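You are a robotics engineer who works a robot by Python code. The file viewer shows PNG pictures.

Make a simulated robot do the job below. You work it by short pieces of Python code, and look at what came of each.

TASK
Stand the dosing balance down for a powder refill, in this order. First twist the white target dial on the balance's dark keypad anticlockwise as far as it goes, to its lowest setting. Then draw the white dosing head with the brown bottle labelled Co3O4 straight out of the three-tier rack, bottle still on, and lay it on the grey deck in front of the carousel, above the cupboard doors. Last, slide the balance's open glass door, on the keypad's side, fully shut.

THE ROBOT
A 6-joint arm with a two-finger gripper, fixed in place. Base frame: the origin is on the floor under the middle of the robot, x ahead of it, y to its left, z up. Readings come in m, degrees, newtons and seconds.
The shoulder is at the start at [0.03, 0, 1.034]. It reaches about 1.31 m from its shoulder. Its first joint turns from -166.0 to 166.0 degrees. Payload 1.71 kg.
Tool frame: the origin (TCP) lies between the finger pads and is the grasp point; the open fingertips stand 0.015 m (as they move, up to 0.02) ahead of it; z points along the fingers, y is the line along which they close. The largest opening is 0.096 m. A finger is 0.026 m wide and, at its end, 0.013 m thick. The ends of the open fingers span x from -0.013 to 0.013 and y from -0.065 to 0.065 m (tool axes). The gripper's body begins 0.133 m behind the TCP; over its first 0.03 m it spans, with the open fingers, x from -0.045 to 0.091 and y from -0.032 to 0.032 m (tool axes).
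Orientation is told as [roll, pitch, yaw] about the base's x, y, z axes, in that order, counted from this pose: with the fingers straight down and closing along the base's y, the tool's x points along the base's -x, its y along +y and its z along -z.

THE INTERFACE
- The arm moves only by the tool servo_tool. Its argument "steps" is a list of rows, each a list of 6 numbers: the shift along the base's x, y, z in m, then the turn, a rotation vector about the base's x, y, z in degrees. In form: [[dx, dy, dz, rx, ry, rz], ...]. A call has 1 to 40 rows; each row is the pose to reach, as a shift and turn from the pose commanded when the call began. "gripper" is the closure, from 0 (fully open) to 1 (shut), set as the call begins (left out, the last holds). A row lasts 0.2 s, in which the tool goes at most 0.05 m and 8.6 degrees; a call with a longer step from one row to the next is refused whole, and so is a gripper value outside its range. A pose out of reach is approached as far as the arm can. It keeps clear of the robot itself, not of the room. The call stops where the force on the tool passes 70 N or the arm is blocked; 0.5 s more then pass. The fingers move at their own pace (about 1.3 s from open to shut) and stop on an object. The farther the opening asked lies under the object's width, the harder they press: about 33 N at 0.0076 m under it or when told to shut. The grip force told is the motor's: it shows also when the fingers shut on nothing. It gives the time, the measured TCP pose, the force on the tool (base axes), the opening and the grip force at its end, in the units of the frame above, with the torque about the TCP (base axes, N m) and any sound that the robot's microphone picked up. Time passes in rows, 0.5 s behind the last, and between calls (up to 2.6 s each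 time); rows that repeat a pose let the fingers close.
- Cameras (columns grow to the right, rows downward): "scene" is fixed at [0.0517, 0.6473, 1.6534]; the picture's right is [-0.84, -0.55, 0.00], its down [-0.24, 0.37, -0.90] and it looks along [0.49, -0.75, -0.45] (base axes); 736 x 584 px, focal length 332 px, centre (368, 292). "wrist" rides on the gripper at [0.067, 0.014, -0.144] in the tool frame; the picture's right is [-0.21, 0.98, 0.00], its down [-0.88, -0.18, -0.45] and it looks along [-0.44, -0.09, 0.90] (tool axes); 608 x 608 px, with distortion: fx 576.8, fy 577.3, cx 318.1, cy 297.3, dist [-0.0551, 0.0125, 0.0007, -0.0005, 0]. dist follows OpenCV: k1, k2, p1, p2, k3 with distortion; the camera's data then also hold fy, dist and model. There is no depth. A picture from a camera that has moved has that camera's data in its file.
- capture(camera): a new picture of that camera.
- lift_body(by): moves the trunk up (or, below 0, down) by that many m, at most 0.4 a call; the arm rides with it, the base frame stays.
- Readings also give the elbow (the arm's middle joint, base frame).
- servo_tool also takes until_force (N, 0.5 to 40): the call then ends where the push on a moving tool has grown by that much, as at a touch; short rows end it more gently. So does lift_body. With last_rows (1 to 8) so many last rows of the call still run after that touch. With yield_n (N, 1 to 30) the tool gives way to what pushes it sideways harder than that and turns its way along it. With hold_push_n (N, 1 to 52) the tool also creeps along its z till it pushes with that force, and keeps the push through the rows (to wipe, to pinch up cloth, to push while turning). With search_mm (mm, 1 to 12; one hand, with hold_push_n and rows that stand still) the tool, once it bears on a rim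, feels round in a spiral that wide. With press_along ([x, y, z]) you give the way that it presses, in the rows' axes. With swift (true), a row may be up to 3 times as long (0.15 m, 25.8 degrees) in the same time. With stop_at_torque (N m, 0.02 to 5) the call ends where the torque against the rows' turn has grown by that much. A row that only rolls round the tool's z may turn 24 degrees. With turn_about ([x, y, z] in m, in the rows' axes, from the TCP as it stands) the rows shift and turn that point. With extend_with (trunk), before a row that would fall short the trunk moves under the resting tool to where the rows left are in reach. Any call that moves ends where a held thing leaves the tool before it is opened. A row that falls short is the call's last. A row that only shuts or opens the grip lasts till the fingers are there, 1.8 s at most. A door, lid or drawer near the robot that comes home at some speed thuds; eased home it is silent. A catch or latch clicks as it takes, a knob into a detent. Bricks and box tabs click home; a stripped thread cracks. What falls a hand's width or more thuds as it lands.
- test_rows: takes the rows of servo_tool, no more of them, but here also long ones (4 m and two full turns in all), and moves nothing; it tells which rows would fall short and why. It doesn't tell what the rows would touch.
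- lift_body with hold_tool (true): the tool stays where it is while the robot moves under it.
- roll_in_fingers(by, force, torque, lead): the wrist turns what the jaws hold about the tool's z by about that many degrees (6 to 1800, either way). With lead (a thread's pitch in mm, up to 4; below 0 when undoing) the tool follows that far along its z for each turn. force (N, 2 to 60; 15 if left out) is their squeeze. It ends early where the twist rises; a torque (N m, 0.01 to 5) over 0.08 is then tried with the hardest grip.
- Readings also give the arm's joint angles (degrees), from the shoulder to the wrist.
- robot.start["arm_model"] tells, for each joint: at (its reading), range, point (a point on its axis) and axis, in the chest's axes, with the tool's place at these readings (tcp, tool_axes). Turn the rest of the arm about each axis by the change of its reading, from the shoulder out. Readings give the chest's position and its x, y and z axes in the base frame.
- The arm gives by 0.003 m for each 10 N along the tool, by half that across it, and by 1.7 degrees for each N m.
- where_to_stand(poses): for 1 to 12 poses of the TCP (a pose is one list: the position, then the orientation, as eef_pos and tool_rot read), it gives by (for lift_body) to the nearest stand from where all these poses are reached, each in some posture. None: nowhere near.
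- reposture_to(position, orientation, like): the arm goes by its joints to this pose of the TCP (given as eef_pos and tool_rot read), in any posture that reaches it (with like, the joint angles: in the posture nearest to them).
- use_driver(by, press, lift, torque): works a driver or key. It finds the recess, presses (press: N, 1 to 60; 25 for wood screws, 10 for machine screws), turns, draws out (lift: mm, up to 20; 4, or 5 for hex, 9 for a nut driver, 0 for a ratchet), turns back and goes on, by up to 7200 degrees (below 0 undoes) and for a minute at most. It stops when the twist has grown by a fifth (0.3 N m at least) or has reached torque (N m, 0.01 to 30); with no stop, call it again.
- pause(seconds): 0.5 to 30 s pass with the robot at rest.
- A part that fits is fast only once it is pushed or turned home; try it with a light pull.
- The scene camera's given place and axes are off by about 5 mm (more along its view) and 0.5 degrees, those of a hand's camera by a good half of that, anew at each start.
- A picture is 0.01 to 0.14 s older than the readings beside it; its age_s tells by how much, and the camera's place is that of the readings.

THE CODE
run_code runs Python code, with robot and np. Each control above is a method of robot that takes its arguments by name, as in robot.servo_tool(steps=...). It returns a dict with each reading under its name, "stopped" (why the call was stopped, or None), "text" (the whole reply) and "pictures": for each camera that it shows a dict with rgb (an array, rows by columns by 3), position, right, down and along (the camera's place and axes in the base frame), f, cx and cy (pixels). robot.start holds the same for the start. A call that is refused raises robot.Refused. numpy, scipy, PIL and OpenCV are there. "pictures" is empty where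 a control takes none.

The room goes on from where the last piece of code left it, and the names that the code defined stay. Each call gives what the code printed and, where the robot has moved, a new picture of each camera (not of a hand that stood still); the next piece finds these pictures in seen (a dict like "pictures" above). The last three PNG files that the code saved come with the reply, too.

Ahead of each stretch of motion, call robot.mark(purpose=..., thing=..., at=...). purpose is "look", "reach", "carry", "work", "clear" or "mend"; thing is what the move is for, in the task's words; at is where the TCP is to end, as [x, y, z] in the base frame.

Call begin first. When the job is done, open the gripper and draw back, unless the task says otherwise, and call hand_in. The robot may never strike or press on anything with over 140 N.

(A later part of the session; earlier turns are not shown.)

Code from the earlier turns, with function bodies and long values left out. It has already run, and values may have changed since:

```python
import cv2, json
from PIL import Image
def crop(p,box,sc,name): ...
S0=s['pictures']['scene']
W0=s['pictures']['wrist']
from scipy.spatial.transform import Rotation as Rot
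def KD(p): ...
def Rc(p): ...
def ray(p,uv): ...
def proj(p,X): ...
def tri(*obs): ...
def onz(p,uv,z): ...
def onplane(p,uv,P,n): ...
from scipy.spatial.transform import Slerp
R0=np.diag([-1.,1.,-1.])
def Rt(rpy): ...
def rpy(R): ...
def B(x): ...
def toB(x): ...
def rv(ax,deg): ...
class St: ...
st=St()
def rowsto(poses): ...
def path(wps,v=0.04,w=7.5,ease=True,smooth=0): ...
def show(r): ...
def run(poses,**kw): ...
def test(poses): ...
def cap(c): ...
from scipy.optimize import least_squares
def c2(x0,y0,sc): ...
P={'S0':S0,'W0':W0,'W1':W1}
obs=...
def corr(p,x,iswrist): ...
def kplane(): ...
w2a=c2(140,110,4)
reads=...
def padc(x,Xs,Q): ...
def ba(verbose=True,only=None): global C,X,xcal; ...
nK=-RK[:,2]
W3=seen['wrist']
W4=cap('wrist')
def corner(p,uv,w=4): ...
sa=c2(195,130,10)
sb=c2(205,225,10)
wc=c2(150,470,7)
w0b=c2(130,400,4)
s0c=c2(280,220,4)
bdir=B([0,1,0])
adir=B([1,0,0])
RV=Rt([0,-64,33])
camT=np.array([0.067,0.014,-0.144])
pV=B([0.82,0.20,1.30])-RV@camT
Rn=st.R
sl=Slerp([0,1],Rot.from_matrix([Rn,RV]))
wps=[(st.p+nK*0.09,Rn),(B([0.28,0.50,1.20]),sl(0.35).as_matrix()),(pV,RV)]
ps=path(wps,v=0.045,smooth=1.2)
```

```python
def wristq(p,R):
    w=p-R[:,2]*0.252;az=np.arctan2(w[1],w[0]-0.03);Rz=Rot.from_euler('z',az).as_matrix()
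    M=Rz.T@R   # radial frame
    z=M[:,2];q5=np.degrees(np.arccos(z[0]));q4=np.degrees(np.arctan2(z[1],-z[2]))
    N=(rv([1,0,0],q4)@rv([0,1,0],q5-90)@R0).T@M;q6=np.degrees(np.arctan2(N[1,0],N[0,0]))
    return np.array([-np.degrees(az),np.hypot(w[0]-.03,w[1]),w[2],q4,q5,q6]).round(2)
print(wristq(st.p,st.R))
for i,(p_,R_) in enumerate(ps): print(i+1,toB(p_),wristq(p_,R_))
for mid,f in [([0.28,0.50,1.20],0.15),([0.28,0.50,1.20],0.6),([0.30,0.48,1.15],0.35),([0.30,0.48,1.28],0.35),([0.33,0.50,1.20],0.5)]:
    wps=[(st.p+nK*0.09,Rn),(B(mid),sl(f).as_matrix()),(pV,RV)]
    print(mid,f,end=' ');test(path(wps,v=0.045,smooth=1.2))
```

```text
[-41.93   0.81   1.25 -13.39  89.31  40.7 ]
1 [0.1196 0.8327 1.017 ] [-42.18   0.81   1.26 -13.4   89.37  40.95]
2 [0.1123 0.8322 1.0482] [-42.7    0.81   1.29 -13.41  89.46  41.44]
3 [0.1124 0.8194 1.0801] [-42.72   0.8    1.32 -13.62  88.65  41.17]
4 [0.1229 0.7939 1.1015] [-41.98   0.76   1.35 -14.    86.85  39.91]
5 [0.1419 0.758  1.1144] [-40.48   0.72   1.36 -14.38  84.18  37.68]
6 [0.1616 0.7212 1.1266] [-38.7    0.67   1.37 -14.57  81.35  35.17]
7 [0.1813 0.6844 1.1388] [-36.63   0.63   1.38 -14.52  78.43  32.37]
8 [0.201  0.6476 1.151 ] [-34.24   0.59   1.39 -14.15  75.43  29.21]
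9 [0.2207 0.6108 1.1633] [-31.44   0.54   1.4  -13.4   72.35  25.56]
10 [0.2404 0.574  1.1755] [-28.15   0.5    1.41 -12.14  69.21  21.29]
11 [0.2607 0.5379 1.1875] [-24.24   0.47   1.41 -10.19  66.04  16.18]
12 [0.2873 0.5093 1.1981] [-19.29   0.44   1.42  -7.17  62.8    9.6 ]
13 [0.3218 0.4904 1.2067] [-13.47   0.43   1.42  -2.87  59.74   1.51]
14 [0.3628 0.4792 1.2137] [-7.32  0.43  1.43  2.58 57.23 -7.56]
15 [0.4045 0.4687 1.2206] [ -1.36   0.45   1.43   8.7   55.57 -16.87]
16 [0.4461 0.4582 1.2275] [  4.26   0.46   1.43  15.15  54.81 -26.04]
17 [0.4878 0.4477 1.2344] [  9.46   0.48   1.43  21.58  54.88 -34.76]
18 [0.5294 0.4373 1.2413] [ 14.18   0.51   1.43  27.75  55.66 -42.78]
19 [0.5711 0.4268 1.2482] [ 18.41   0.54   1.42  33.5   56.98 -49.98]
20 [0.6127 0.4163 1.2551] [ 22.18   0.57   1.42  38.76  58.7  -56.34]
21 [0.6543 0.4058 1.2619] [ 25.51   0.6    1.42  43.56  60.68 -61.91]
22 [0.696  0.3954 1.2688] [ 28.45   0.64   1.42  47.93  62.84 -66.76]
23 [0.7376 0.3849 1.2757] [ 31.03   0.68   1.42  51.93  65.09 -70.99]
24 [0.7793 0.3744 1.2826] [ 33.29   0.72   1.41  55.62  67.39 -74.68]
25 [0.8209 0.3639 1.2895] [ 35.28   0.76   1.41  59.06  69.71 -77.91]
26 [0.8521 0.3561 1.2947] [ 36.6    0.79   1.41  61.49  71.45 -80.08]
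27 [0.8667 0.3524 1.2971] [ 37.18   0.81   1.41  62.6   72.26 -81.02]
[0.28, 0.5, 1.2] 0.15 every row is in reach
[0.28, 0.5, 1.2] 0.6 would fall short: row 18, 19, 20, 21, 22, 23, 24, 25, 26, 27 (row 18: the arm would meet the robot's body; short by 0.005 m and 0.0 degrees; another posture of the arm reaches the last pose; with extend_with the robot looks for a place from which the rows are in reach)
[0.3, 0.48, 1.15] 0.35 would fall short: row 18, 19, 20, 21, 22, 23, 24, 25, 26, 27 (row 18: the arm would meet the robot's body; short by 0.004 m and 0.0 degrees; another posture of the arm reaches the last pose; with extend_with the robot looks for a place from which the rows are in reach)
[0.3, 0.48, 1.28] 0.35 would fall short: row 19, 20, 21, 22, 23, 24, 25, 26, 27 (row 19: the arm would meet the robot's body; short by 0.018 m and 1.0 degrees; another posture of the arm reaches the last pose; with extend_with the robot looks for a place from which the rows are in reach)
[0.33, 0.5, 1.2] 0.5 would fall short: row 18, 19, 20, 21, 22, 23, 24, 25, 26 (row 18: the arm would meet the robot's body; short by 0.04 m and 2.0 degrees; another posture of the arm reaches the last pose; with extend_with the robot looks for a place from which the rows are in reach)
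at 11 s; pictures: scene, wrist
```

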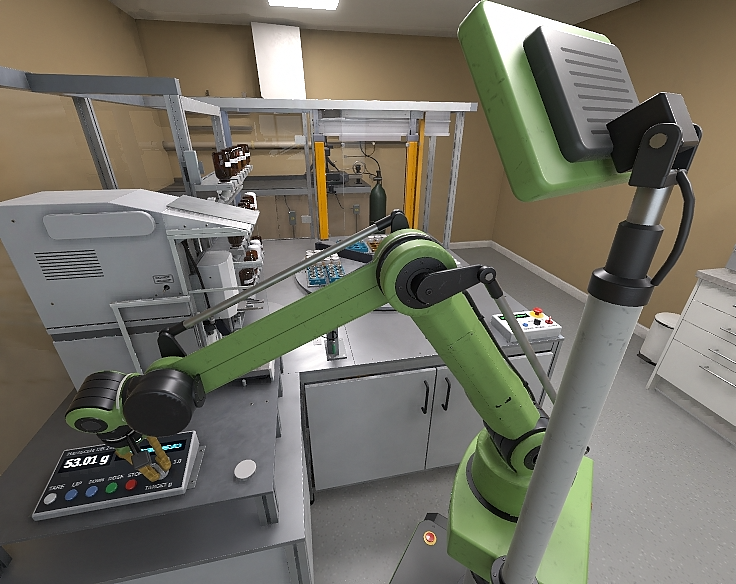

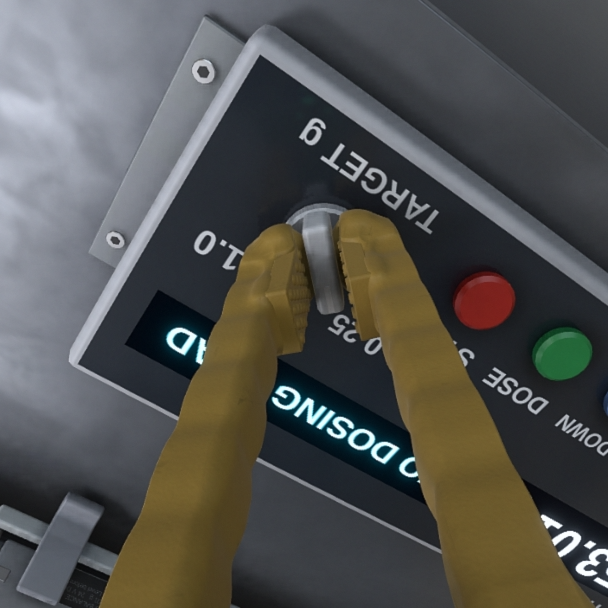

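```python
RV=Rt([0,-64,42]);pV=B([0.87,0.37,1.295])
sl=Slerp([0,1],Rot.from_matrix([Rn,RV]))
wps=[(st.p+nK*0.09,Rn),(B([0.30,0.49,1.19]),sl(0.08).as_matrix()),(B([0.58,0.43,1.24]),sl(0.38).as_matrix()),(pV,RV)]
ps=path(wps,v=0.045,smooth=1.2);t=test(ps)
if 'every row' in t['text']:
    robot.mark(purpose='clear',thing='white target dial',at=list(map(float,st.p+nK*0.09)))
    r=run([(st.p,st.R)],gripper=0.72)
    robot.mark(purpose='reach',thing='dosing head with the Co3O4 bottle',at=list(map(float,pV)))
    r=run(ps,gripper=0.0)
```

```text
every row is in reach
time_s: 12.0
eef_pos: [0.6766, 0.5001, 1.0003]
tool_rot: [-9.8, -9.1, 1.9]
contact_force: [-0.6, 1.1, -0.4]
mean force: [-0.62, 0.95, 0.13]
ft_torque: [-0.02, -0.01, -0.01]
opening: 0.0275
finger_force: 0.0
joint angles: [-42.8, 33.9, 0.0, 114.6, -14.0, 89.0, 41.8]
elbow: [0.2354, 0.1897, 1.4454]
joints allow a turn about the tool's z of: [130.0, -210.0]
trunk travel left (down, up): [-0.201, 0.189]
chest position: [0.0168, -0.0001, 1.0329]
chest axes: [[0.9999, 0.0, -0.0157], [0.0, 1.0, -0.0001], [0.0157, 0.0001, 0.9999]]
bench [0.1248 0.8321 1.0003] err [ 0.0007 -0.0016 -0.0019]
time_s: 17.9
eef_pos: [0.8753, -0.3567, 1.2982]
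tool_rot: [0.5, -64.0, 41.2]
contact_force: [0.3, 0.2, -0.2]
ft_torque: [0.02, -0.01, -0.01]
opening: 0.0958
finger_force: 0.0
joint angles: [37.8, 32.7, 0.0, 94.4, 64.3, 80.4, -85.8]
elbow: [0.2446, -0.1646, 1.4559]
joints allow a turn about the tool's z of: [250.0, -80.0]
trunk travel left (down, up): [-0.201, 0.189]
chest position: [0.0166, 0.0, 1.033]
chest axes: [[0.9999, 0.0, -0.0156], [-0.0001, 1.0, -0.0003], [0.0156, 0.0003, 0.9999]]
bench [0.8712 0.3667 1.2982] err [-0.0015 -0.0031  0.0032]
at 18 s; pictures: scene, wrist
```

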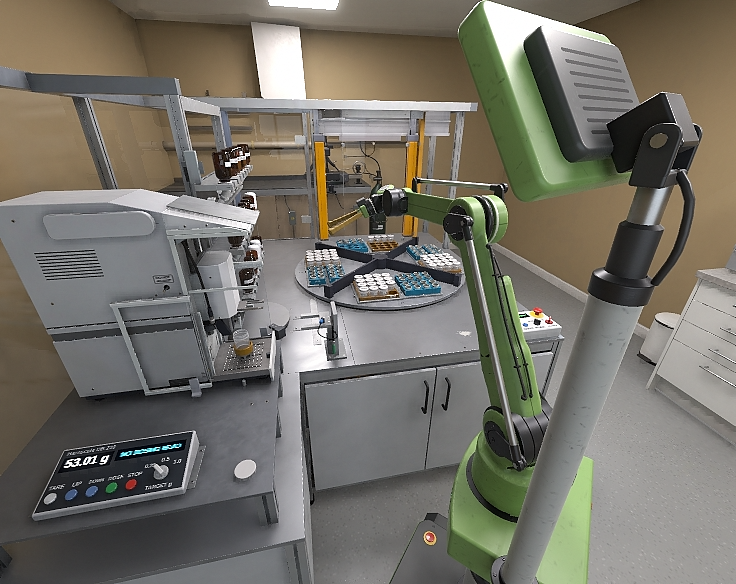

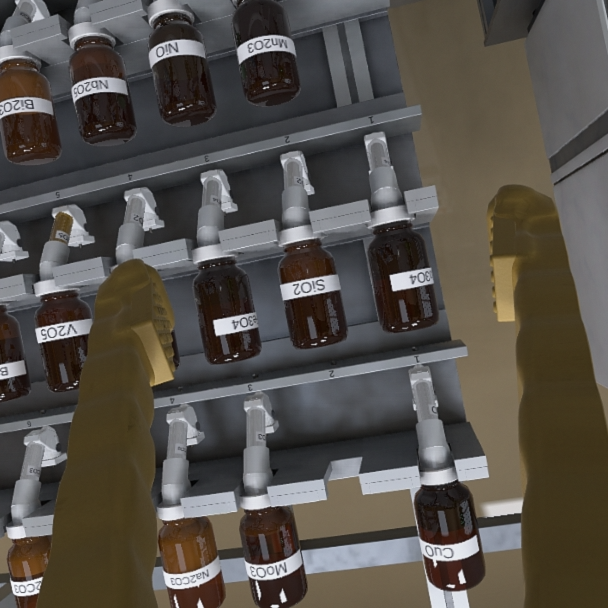

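```python
W5=cap('wrist');S5=seen['scene'];P['W5']=W5
def upright(p,c,half,sc,name,ang=180-11):
    M=cv2.getRotationMatrix2D(tuple(map(float,c)),ang,sc);w,h=int(2*half[0]*sc),int(2*half[1]*sc)
    M[:,2]+=np.array([w/2,h/2])-np.array(c)
    Image.fromarray(cv2.warpAffine(p['rgb'],M,(w,h),flags=cv2.INTER_CUBIC)).save(name)
    Mi=cv2.invertAffineTransform(M);return lambda x,y:tuple(Mi@[x,y,1])
u1=upright(W5,(395,235),(60,115),6,'a.png')
u3=upright(W5,(222,270),(60,115),6,'b.png')
crop(S5,(135,450,195,500),12,'c.png')
```

```text
{'eef_pos': None, 'tool_rot': None, 'time_s': None}
at 18 s; pictures: a.png, b.png, c.png
```

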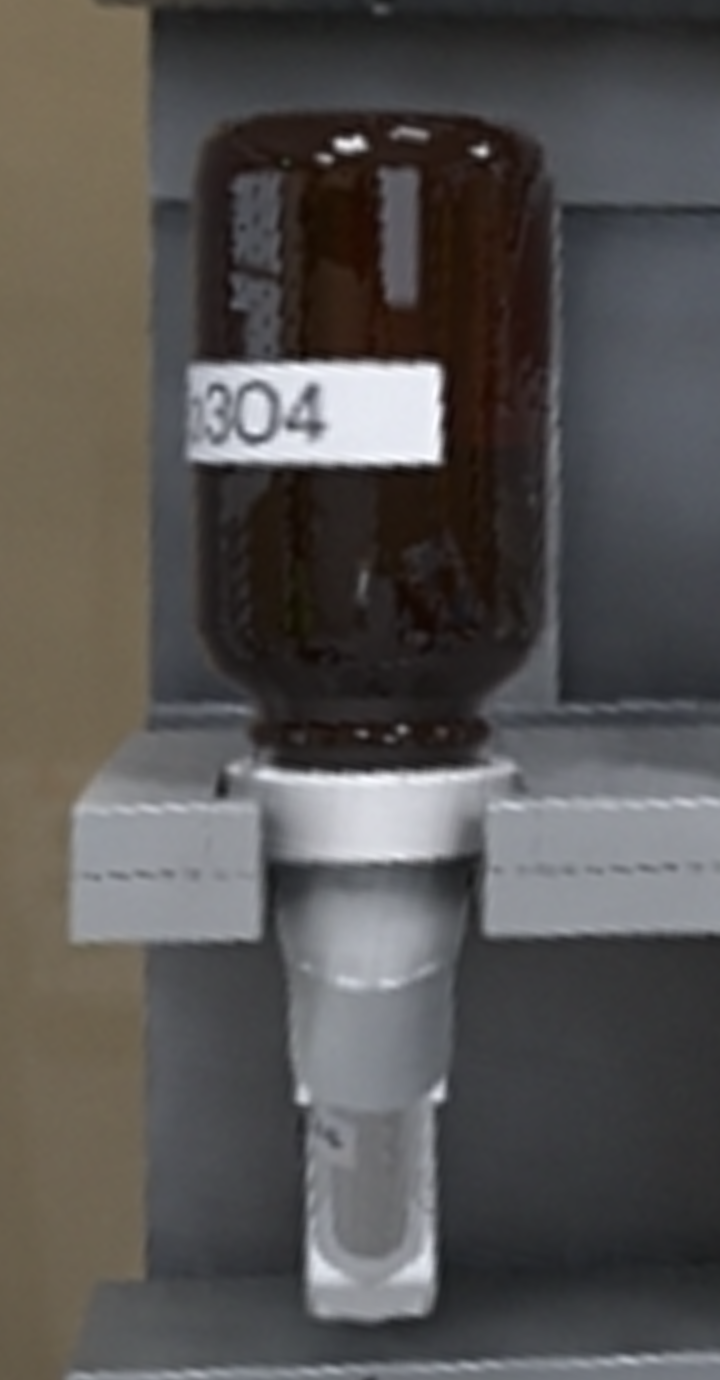

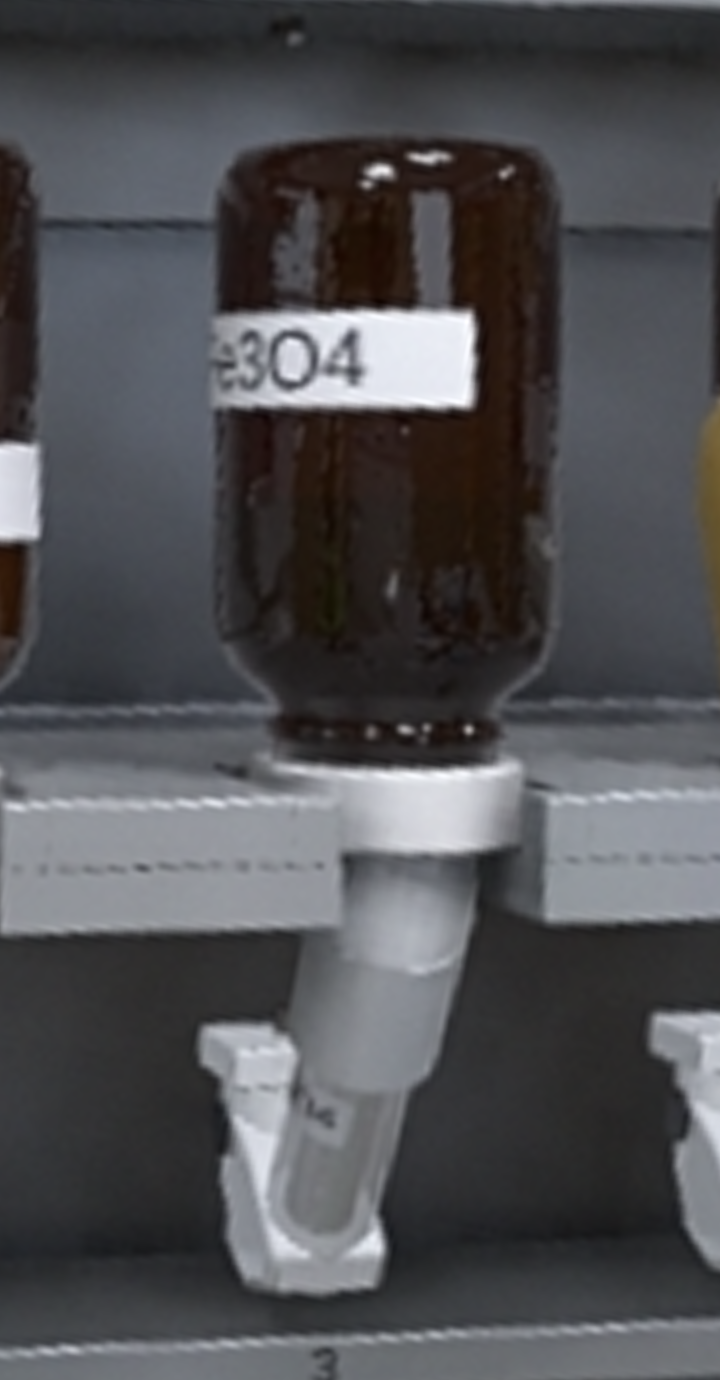

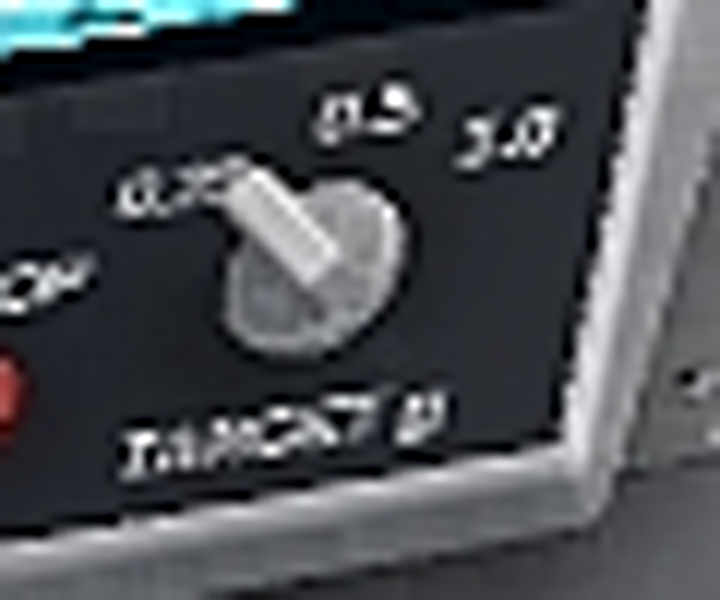

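```python
def cw(p): return corr(p,xcal,True)
c5=cw(W5)
Xn,e=tri((C['S0'],sb(310,208)),(c5,u1(370,735)));print(toB(Xn),e, toB(c5['position']))
bb=toB(Xn)[1]
def onb(c,uv,b): return toB(onplane(c,uv,bdir*b,bdir))
for n,uv in [('L',(195,500)),('R',(552,500)),('top',(375,135)),('shoulder',(375,640)),('collarL',(228,765)),('collarR',(520,765)),('funL',(275,865)),('funR',(480,865)),('f2L',(292,965)),('f2R',(455,965))]: print(n,onb(c5,u1(*uv),bb))
for n,uv in [('collar top',(372,772)),('collar bot',(372,863))]: print(n,onb(c5,u1(*uv),bb-0.019))
for n,uv in [('mouthL',(260,805)),('mouthR',(487,803)),('mouthLb',(262,940)),('mouthRb',(485,935)),('end',(75,808))]: print(n,onb(c5,u1(*uv),bb-0.035))
print('tip',onb(c5,u1(372,1320),bb+0.02))
print('slot3',onb(c5,u3(386,733),bb),'slot2',onb(c5,(302,246),bb))
upright(W5,(345,470),(150,55),4.5,'a.png')
upright(W5,(130,35),(140,50),4.5,'b.png')
upright(W5,(90,245),(100,70),6,'c.png')
```

```text
[0.851  0.7278 1.2528] [0.0033, 0.0033] [0.8497 0.2072 1.3017]
L [0.8263 0.7278 1.291 ]
R [0.8791 0.7278 1.2908]
top [0.8529 0.7278 1.3453]
shoulder [0.8527 0.7278 1.2701]
collarL [0.8311 0.7278 1.2518]
collarR [0.8742 0.7278 1.2511]
funL [0.8379 0.7278 1.2368]
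funR [0.8682 0.7278 1.2362]
f2L [0.8403 0.7278 1.2219]
f2R [0.8644 0.7278 1.2213]
collar top [0.8521 0.7088 1.2523]
collar bot [0.8521 0.7088 1.2392]
mouthL [0.8367 0.6928 1.2495]
mouthR [0.868  0.6928 1.2493]
mouthLb [0.8369 0.6928 1.2308]
mouthRb [0.8676 0.6928 1.2308]
end [0.8115 0.6928 1.2495]
tip [0.8519 0.7478 1.1633]
slot3 [1.0181 0.7278 1.2548] slot2 [0.9351 0.7278 1.2552]
at 18 s; pictures: a.png, b.png, c.png
```

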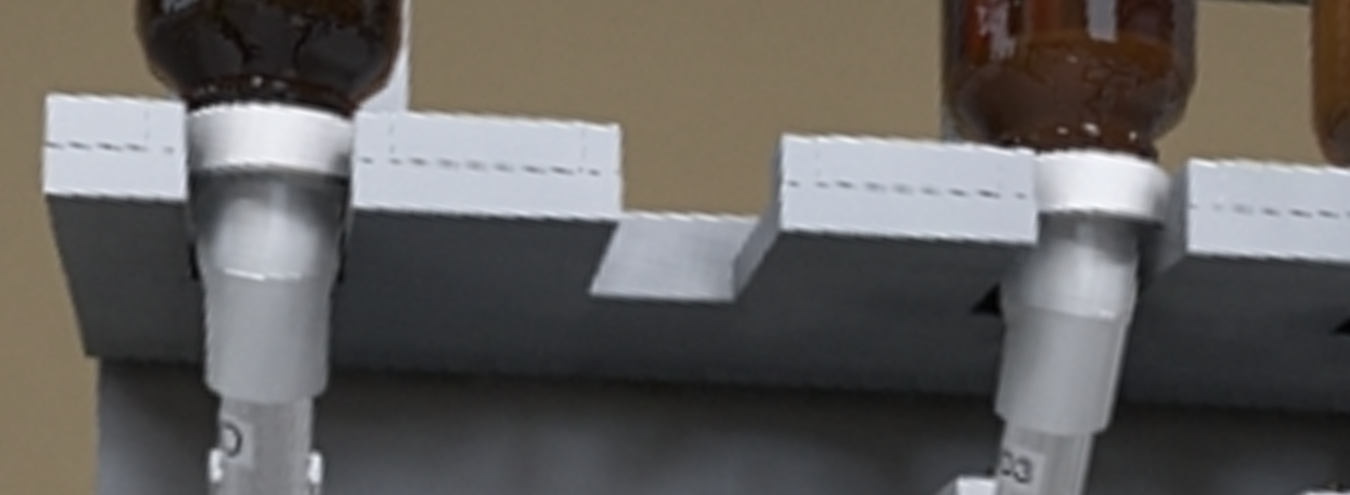

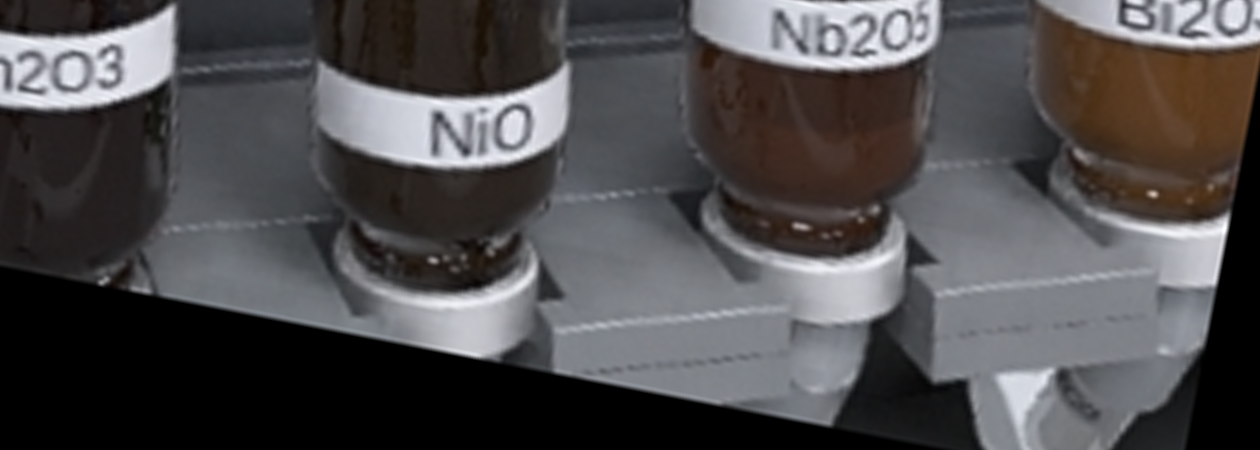

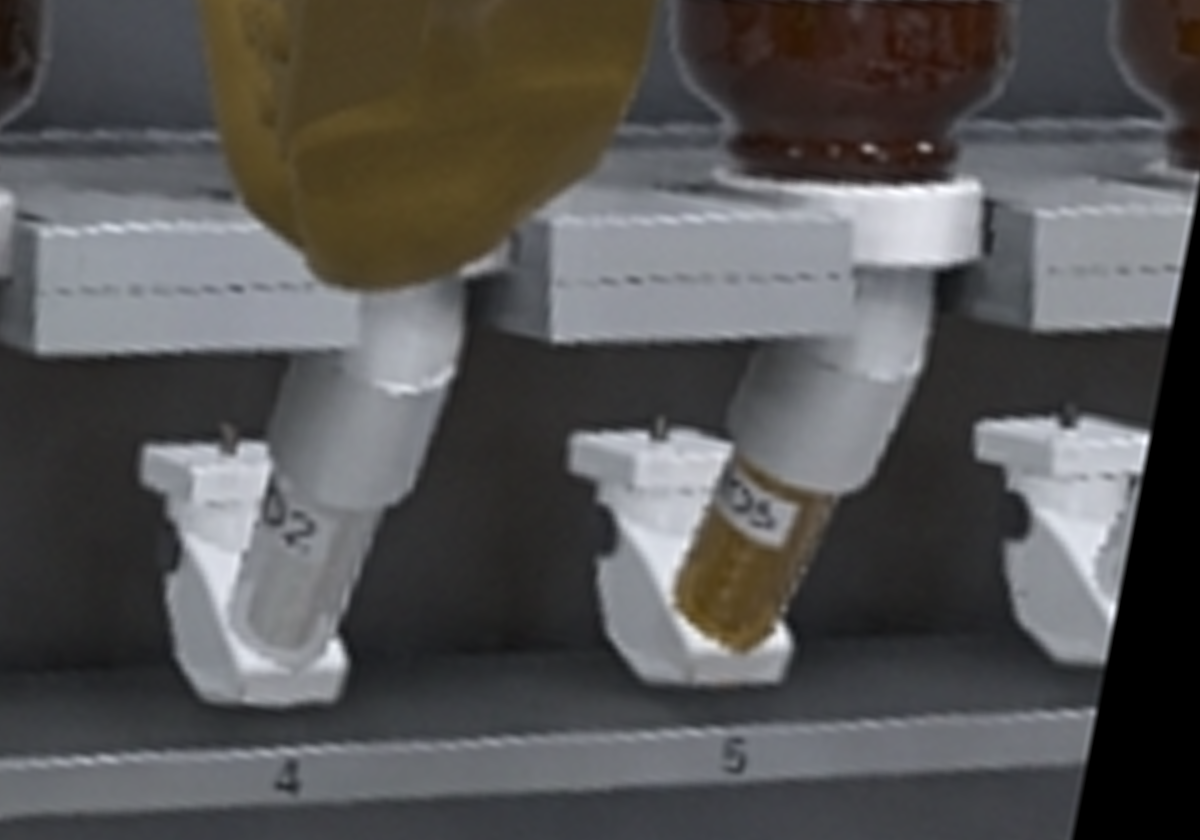

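```python
u0=c2(0,0,1)
cen=(90,245);uc=upright(W5,cen,(100,70),6,'/tmp/x.png')
pitch=(1.0181-0.8525)/2
def ona(c,uv,a): return toB(onplane(c,uv,adir*a,adir))
a5=0.8525+4*pitch
print('slot5 neck',ona(c5,uc(843,155),a5))
for n,uv,da in [('pin',(660,428),0),('back top L',(570,435),-0.0115),('back bot L',(570,470),-0.0115),('mid back L',(598,590),-0.009),('bottom back L',(640,682),-0.009),('bottom front L',(692,682),-0.01),('bottom front R',(785,680),0.01)]:
    print(n,ona(c5,uc(*uv),a5+da))
a3=1.0181
for n,uv,da in [('back top L',(200,1027),-0.0115),('mid back L',(222,1190),-0.009),('bottom back L',(250,1290),-0.009),('bottom front R',(382,1288),0.01)]:
    print(n,ona(c5,u3(*uv),a3+da))
# side disc of the wrist
data=[(([0.5277,0.1663,1.4508],[0,0,0]),(334,91)),(([0.651,0.5162,1.1438],[0.1,-11,-45]),(130,340)),(([0.6653,0.5054,1.0343],[0.1,-13.1,-45.3]),(152,396))]
A=np.zeros((3,3));bq=np.zeros(3)
for (p_,r_),uv in data:
    w=np.array(p_)-Rt(r_)[:,2]*0.252;Rz=Rot.from_euler('z',np.arctan2(w[1],w[0]-.03)).as_matrix()
    o,d=ray(C['S0'],uv);o=(o-w)@Rz;d=d@Rz;M=np.eye(3)-np.outer(d,d);A+=M;bq+=M@o
print('disc offset (radial,left,up)',np.linalg.solve(A,bq))
print('roof far',onb(C['S0'],sa(645,815),0.5975))
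print('tray above',onb(c5,(417,364),0.76),onb(c5,(417,364),0.72))
```

```text
slot5 neck [1.1837 0.727  1.2534]
pin [1.1837 0.7837 1.1995]
back top L [1.1722 0.795  1.1968]
back bot L [1.1722 0.795  1.1904]
mid back L [1.1747 0.7893 1.1693]
bottom back L [1.1747 0.7745 1.1559]
bottom front L [1.1737 0.7557 1.1603]
bottom front R [1.1937 0.7594 1.1588]
back top L [1.0066 0.7972 1.1975]
mid back L [1.0091 0.7918 1.1698]
bottom back L [1.0091 0.7738 1.1567]
bottom front R [1.0281 0.7607 1.1594]
disc offset (radial,left,up) [-0.0958  0.0307  0.0002]
roof far [0.5853 0.5975 1.4319]
tray above [0.8535 0.76   1.3844] [0.8533 0.72   1.3785]
at 18 s; pictures: x.png
```

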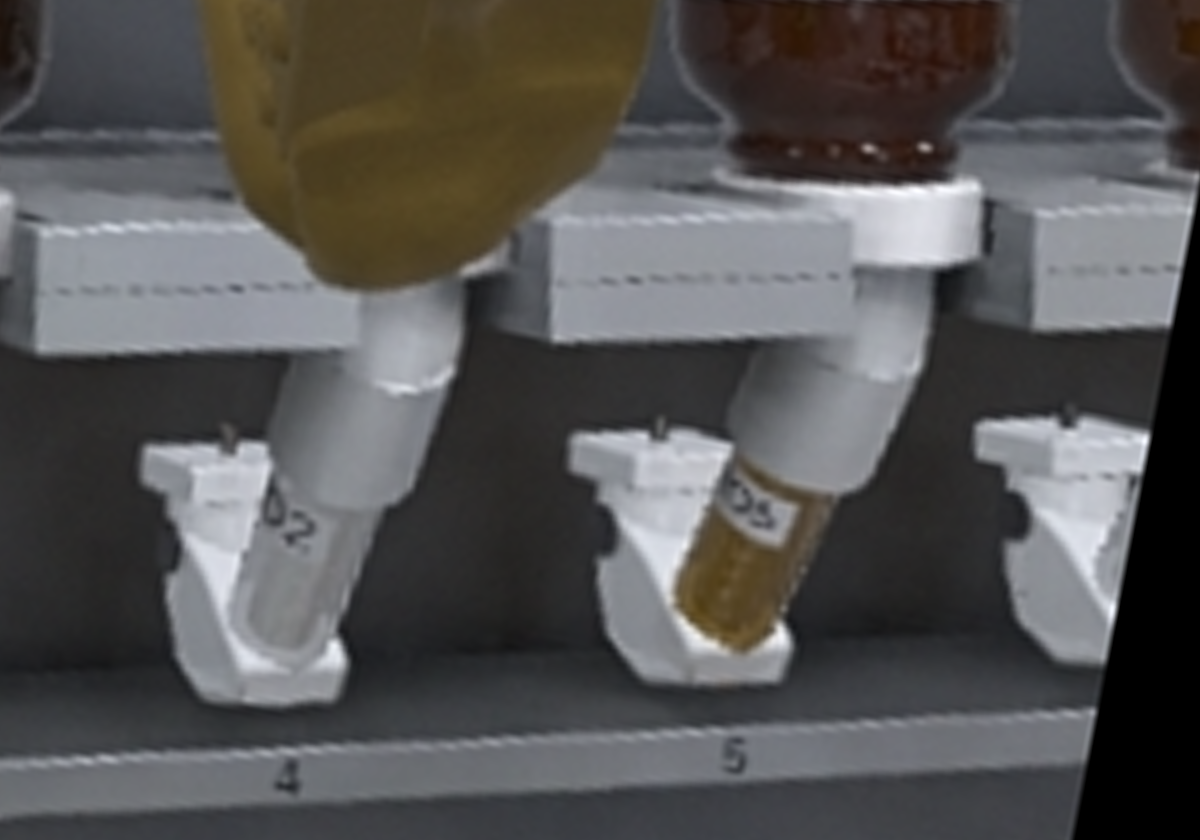

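```python
def rebase(k=1.0):
    st.p=st.p+k*(np.array(st.r['eef_pos'])-st.p)
    st.R=Rot.from_rotvec(k*Rot.from_matrix(Rt(st.r['tool_rot'])@st.R.T).as_rotvec()).as_matrix()@st.R
rebase(0.7)
RG=Rt([0,-78,10]);pB=B([0.8525,0.728,1.295])
pre=pB-RG[:,2]*0.11
ps=path([(pre,RG)],v=0.04,w=6)
for p_,R_ in ps+[(pB,RG)]: print(wristq(p_,R_))
t=test(ps+[(pB,RG),(pB+[0,0,.017],RG),(pB+B([0,-.13,.017]),RG)])
if 'every row' in t['text']:
    robot.mark(purpose='reach',thing='dosing head with the Co3O4 bottle',at=list(map(float,pB)))
    r=run(ps,gripper=0.2)
```

```text
[ 35.88   0.84   1.41  64.    77.44 -83.98]
[ 33.75   0.82   1.4   64.82  72.23 -82.25]
[ 30.67   0.8    1.4   65.64  65.   -79.92]
[ 27.32   0.78   1.39  66.08  57.47 -77.51]
[ 23.73   0.77   1.39  66.05  49.67 -74.9 ]
[ 19.91   0.76   1.38  65.39  41.64 -71.9 ]
[ 15.94   0.75   1.38  63.75  33.46 -68.14]
[ 12.88   0.75   1.37  61.43  27.29 -64.35]
[ 11.44   0.75   1.37  59.82  24.43 -62.1 ]
[  8.8    0.85   1.35  56.6   22.19 -58.59]
every row is in reach
time_s: 20.1
eef_pos: [1.0113, -0.106, 1.3145]
tool_rot: [0.8, -78.2, 9.3]
contact_force: [0.0, 0.6, -0.3]
ft_torque: [-0.03, -0.02, 0.06]
opening: 0.0769
finger_force: 0.0
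joint angles: [11.9, 22.1, 0.0, 104.8, 62.9, 24.4, -65.0]
elbow: [0.2132, -0.0381, 1.4941]
joints allow a turn about the tool's z of: [230.0, -110.0]
trunk travel left (down, up): [-0.201, 0.189]
chest position: [0.0168, -0.0004, 1.0329]
chest axes: [[0.9999, 0.0001, -0.0158], [-0.0001, 1.0, 0.0002], [0.0158, -0.0002, 0.9999]]
bench [0.7901 0.6401 1.3145] err [-0.0003  0.0007 -0.0034]
at 20 s; pictures: scene, wrist
```

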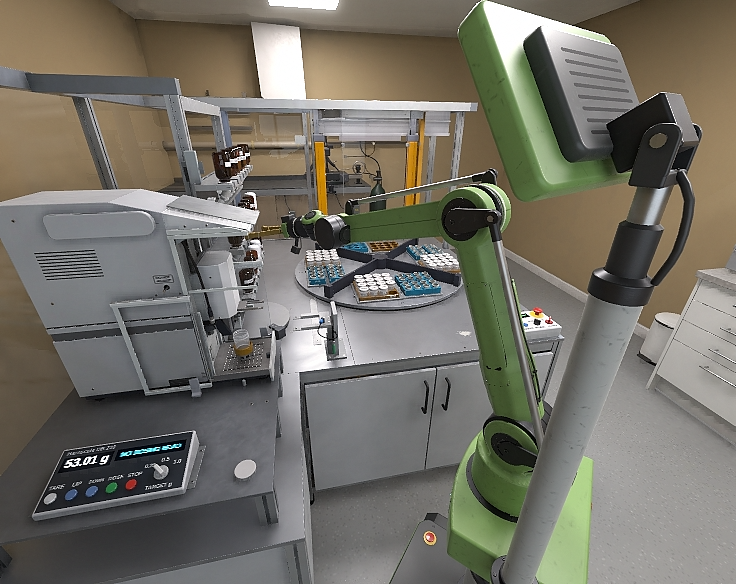

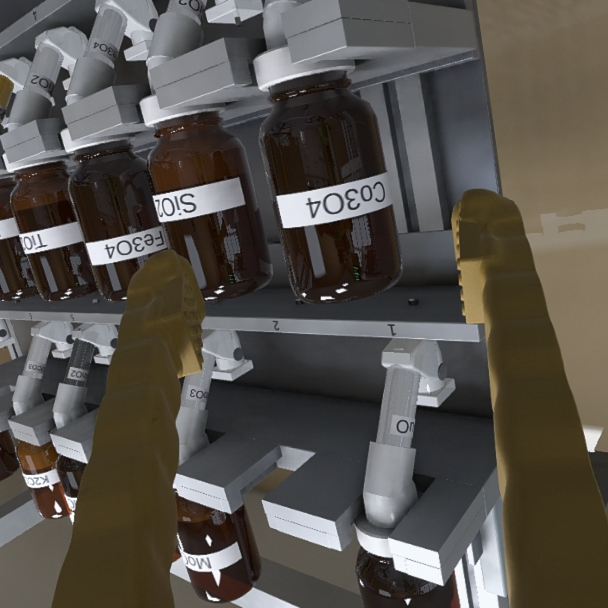

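```python
W6=cap('wrist');S6=seen['scene'];P['W6']=W6
crop(W6,(130,0,490,150),3.5,'a.png')
crop(W6,(240,130,440,350),5,'b.png')
crop(W6,(240,320,500,608),4,'c.png')
```

```text
{'eef_pos': None, 'tool_rot': None, 'time_s': None}
at 20 s; pictures: a.png, b.png, c.png
```

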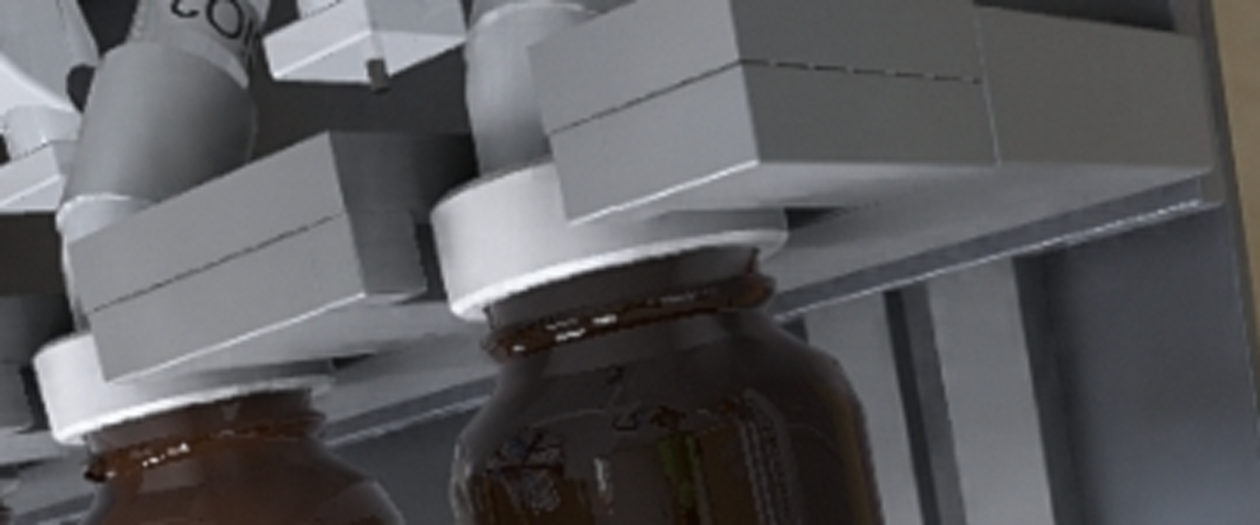

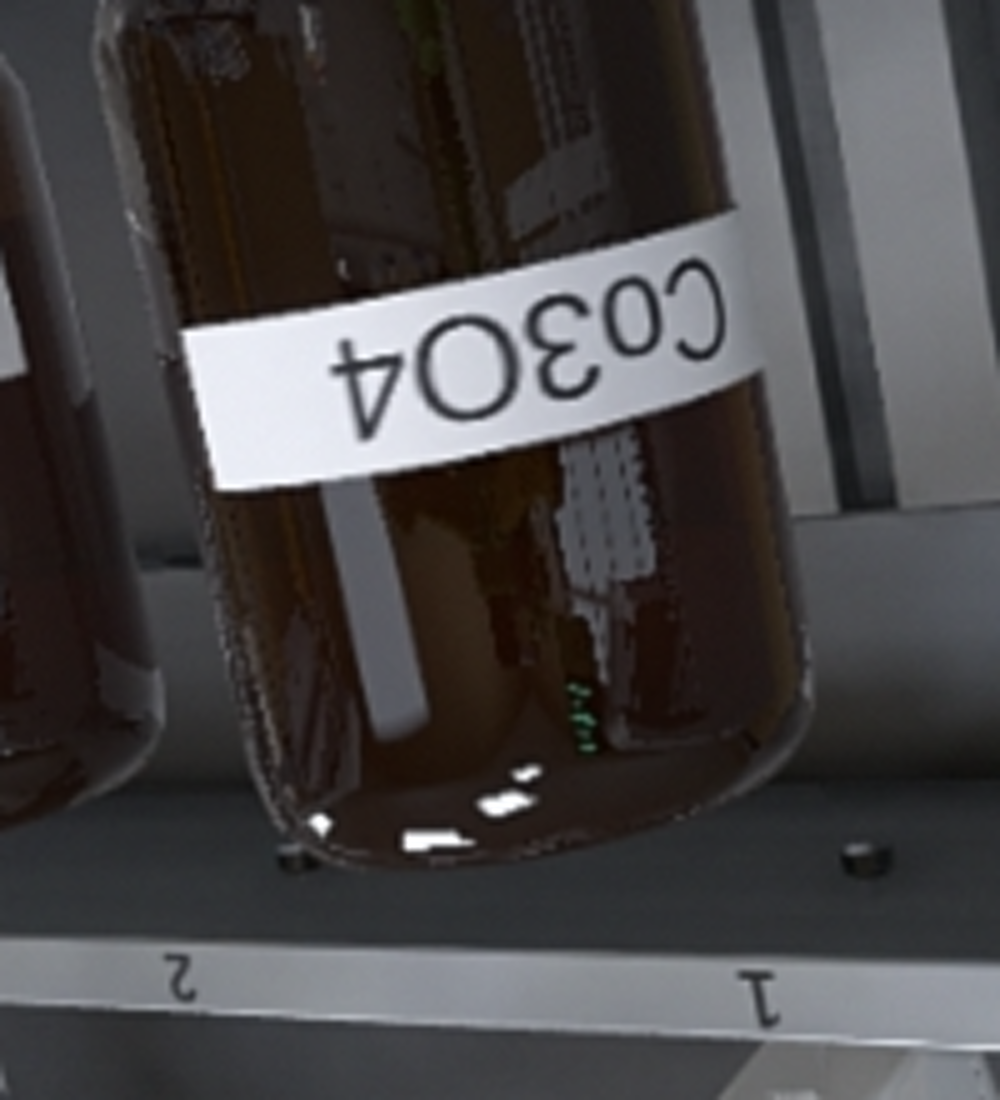

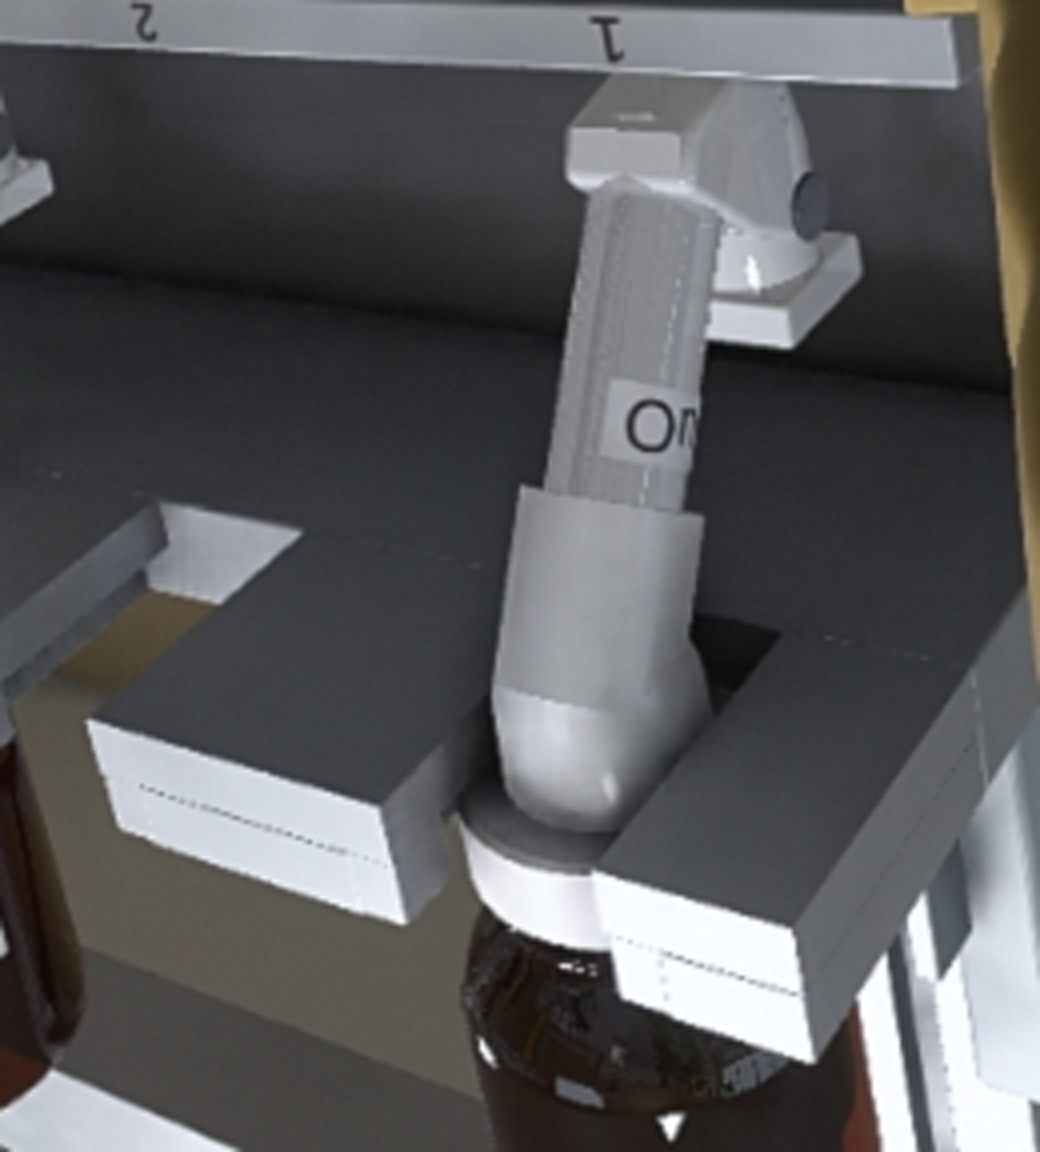

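```python
w6a=c2(130,0,3.5);w6b=c2(240,130,5);w6c=c2(240,320,4);ut=upright(W5,(345,470),(150,55),4.5,'/tmp/x.jpg')
new={'labTop':(u1(441,366),w6b(217,490)),'labBot':(u1(444,463),w6b(181,331)),
'mouthL':(u1(260,803),w6a(570,223)),'mouthR':(u1(487,803),w6a(364,294)),'mouthLb':(u1(262,940),w6a(529,45)),'mouthRb':(u1(485,936),w6a(329,133)),'endT':(u1(75,808),w6a(759,162)),
'n1':((417,358.3),w6b(760,997)),'n2':((331.5,373),w6b(181,978)),
'tEnd':(ut(48,95),w6c(815,1063)),'tEndb':(ut(44,193),w6c(793,929)),'t2R':(ut(618,125),w6c(120,828)),'t2Rb':(ut(620,219),w6c(87,720)),'tBack':(ut(591,295),w6c(303,531)),'tBack2':(ut(733,299),w6c(160,503))}
for n,(a,b) in new.items(): obs[n]={'W5':a,'W6':b}
ba(True,list(new)+['hdlT1','h1'])
# bottle axis from silhouettes
sil=[(C['W5'],u1(195,500),1),(C['W5'],u1(552,500),-1),(C['W5'],u1(196,250),1),(C['W5'],u1(553,250),-1),(C['W6'],w6b(165,340),-1),(C['W6'],w6b(218,600),-1),(C['W6'],w6b(722,150),1),(C['W6'],w6b(785,490),1)]
def fs(x):
    out=[]
    for c,uv,sg in sil:
        o,d=ray(c,uv);o=toB(o);d=toB(d);d=d[:2]/np.linalg.norm(d[:2]);v=x[:2]-o[:2]
        out.append(abs(d[0]*v[1]-d[1]*v[0])-x[2])
    return out
o=least_squares(fs,[.8525,.728,.026]);print(o.x,o.fun);bot=o.x
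print('top',onplane(C['W6'],w6b(540,853),B([*bot[:2],0])-0.018*B([.574,.819,0]),B([.574,.819,0])), onb(C['W5'],u1(375,112),bot[1]-0.018))
```

```text
scene [ 0.0027  0.0016 -0.0007] [-0.1546  0.3155 -0.0561] wrist [-0.0012  0.0009  0.0002] [-0.2855 -0.0803  0.2225] sd [0.001  0.0016 0.0023] [0.1612 0.1412 0.1946]
h1 [0.3329 0.6674 0.9432] [0.0019 0.0014 0.0042] {'W0': 0.1, 'S0': 0.3}
hdlT1 [0.4004 0.8123 1.0066] [0.0012 0.0014 0.0026] {'W0': 0.8, 'W1': 0.3, 'W2': 0.1}
labTop [0.8616 0.704  1.3092] [0.0023 0.0013 0.0014] {'W5': 0.2, 'W6': 0.1}
labBot [0.862  0.7045 1.2953] [0.0023 0.0013 0.0014] {'W5': 0.1, 'W6': 0.0}
mouthL [0.8361 0.7018 1.2471] [0.0023 0.0014 0.0014] {'W5': 0.7, 'W6': 0.3}
mouthR [0.8679 0.7011 1.247 ] [0.0023 0.0014 0.0014] {'W5': 0.2, 'W6': 0.1}
mouthLb [0.8364 0.7016 1.2285] [0.0023 0.0014 0.0014] {'W5': 0.0, 'W6': 0.0}
mouthRb [0.8676 0.7012 1.2287] [0.0023 0.0014 0.0014] {'W5': 0.4, 'W6': 0.2}
endT [0.8106 0.7014 1.2474] [0.0023 0.0014 0.0014] {'W5': 0.0, 'W6': 0.0}
n1 [0.8521 0.7579 1.3771] [0.0025 0.0015 0.0016] {'W5': 0.1, 'W6': 0.0}
n2 [0.9349 0.7584 1.3771] [0.0025 0.0014 0.0017] {'W5': 0.2, 'W6': 0.1}
tEnd [0.8118 0.7007 1.4782] [0.0023 0.0015 0.0018] {'W5': 0.2, 'W6': 0.1}
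tEndb [0.8113 0.7005 1.4594] [0.0023 0.0014 0.0017] {'W5': 0.1, 'W6': 0.0}
t2R [0.9197 0.7006 1.4773] [0.0023 0.0013 0.0019] {'W5': 0.3, 'W6': 0.2}
t2Rb [0.92   0.7003 1.459 ] [0.0023 0.0013 0.0018] {'W5': 0.2, 'W6': 0.1}
tBack [0.921  0.752  1.4594] [0.0025 0.0014 0.0019] {'W5': 0.2, 'W6': 0.2}
tBack2 [0.9516 0.7521 1.4599] [0.0025 0.0014 0.0019] {'W5': 0.2, 'W6': 0.2}
[0.8524 0.7304 0.0264] [ 0.0001 -0.0001 -0.0001  0.0001 -0.0003  0.0003 -0.0001  0.    ]
top [ 1.1018 -0.0909  1.3463] [0.8523 0.7124 1.3458]
at 20 s; pictures: none, as the robot has not moved
```

```python
for k,(p_,r_),pts in [('W0',reads['W0'],[(175,379),(497.5,321)]),('W1',reads['W1'],[(243,360),(423,329)]),('W2',reads['W2'],[w2a(488,990),w2a(1041,884)]),('W3',([0.6758,0.5017,1.0022],[-.1,-13.5,-45.3]),[(301,351),(362,340)])]:
    R_=Rt(r_);p_=np.array(p_);print(k,[(onplane(C[k],uv,p_-R_[:,0]*0.0085,R_[:,0])-p_)@R_ for uv in pts])
rebase(0.6)
pB=B([0.8524,0.7304,1.292])-RG[:,2]*0.004
robot.mark(purpose='reach',thing='dosing head with the Co3O4 bottle',at=list(map(float,pB)))
r=run(path([(pB,RG)],v=0.022))
```

```text
W0 [array([-0.0085, -0.042 , -0.0223]), array([-0.0085,  0.0402, -0.0226])]
W1 [array([-0.0085, -0.0226, -0.0217]), array([-0.0085,  0.0231, -0.0228])]
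W2 [array([-0.0085, -0.0169, -0.0216]), array([-0.0085,  0.0185, -0.0211])]
W3 [array([-0.0085, -0.0087, -0.0197]), array([-0.0085,  0.0069, -0.0198])]
time_s: 22.0
eef_pos: [1.1168, -0.086, 1.2914]
tool_rot: [0.9, -78.1, 8.9]
contact_force: [0.0, -0.4, 0.3]
ft_torque: [0.02, 0.04, 0.0]
opening: 0.0769
finger_force: 0.0
joint angles: [8.9, 34.2, 0.0, 101.2, 58.6, 21.6, -60.4]
elbow: [0.3067, -0.0433, 1.4436]
joints allow a turn about the tool's z of: [230.0, -110.0]
trunk travel left (down, up): [-0.201, 0.189]
chest position: [0.0168, -0.0002, 1.0329]
chest axes: [[0.9999, 0.0, -0.0158], [0.0, 1.0, 0.0], [0.0158, 0.0, 0.9999]]
bench [0.8505 0.7289 1.2914] err [ 0.0014  0.0009 -0.0014]
at 22 s; pictures: scene, wrist
```

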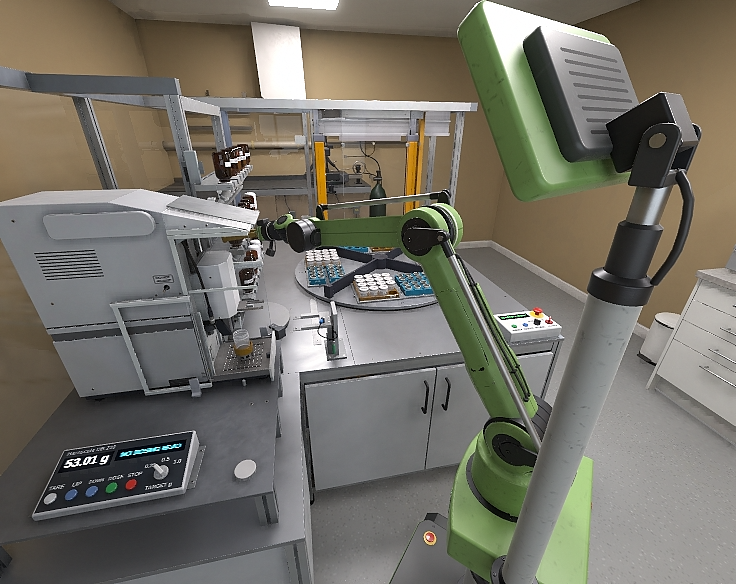

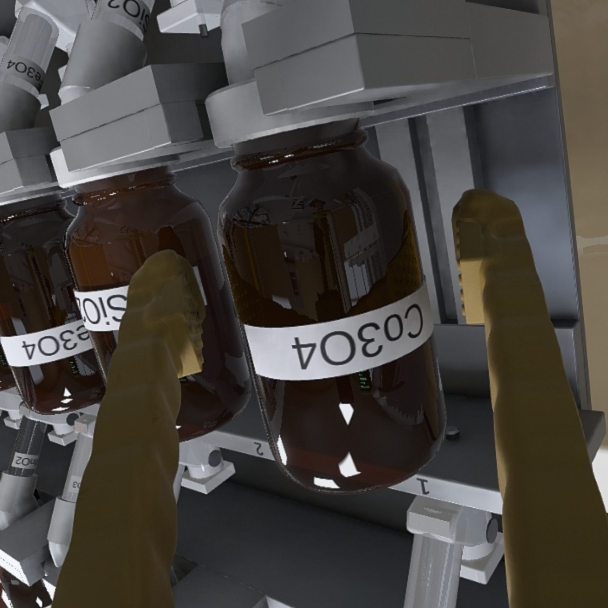

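```python
W7=seen['wrist'];p7=np.array(r['eef_pos']);R7=Rt(r['tool_rot'])
off=(B([*bot[:2],p7[2]])-p7)@R7;print(off,proj(cw(W7),X['mouthL']),proj(cw(W7),X['labTop']))
r=run([(st.p,st.R)],gripper=0.62)
if 0.045<r['opening']<0.057 and np.linalg.norm(r['contact_force'])<10:
    robot.mark(purpose='work',thing='dosing head with the Co3O4 bottle',at=list(map(float,st.p+B([0,-0.13,0.017]))))
    r=run([(st.p+[0,0,d],st.R) for d in(.003,.008,.013,.017)],until_force=12)
```

```text
[-0.0005 -0.0007  0.0023] [259.7625 112.7761] [252.038  370.8994]
time_s: 23.1
eef_pos: [1.1163, -0.0856, 1.291]
tool_rot: [-1.2, -78.2, 11.0]
contact_force: [0.0, 0.2, 0.2]
mean force: [0.12, 0.19, -0.03]
ft_torque: [0.01, 0.0, 0.01]
opening: 0.0538
finger_force: 33.1
joint angles: [8.8, 34.2, 0.0, 101.4, 58.8, 21.3, -60.9]
elbow: [0.3114, -0.0414, 1.4464]
joints allow a turn about the tool's z of: [230.0, -110.0]
trunk travel left (down, up): [-0.201, 0.189]
chest position: [0.0169, -0.0002, 1.0329]
chest axes: [[0.9999, 0.0, -0.0159], [0.0, 1.0, 0.0], [0.0159, 0.0, 0.9999]]
bench [0.8499 0.7288 1.291 ] err [ 0.0009  0.0013 -0.0018]
time_s: 24.3
eef_pos: [1.1175, -0.0859, 1.3085]
tool_rot: [-1.2, -78.1, 11.1]
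contact_force: [-0.4, -0.3, -1.8]
ft_torque: [-0.03, 0.04, -0.03]
opening: 0.0538
finger_force: 33.1
joint angles: [8.8, 33.7, 0.0, 99.4, 58.6, 21.4, -60.8]
elbow: [0.3034, -0.042, 1.4512]
joints allow a turn about the tool's z of: [230.0, -110.0]
trunk travel left (down, up): [-0.201, 0.189]
chest position: [0.0169, -0.0002, 1.0329]
chest axes: [[0.9999, 0.0, -0.0159], [0.0, 1.0, 0.0], [0.0159, 0.0, 0.9999]]
bench [0.8509 0.7295 1.3085] err [ 0.0021  0.001  -0.0013]
at 24 s; pictures: scene, wrist
```

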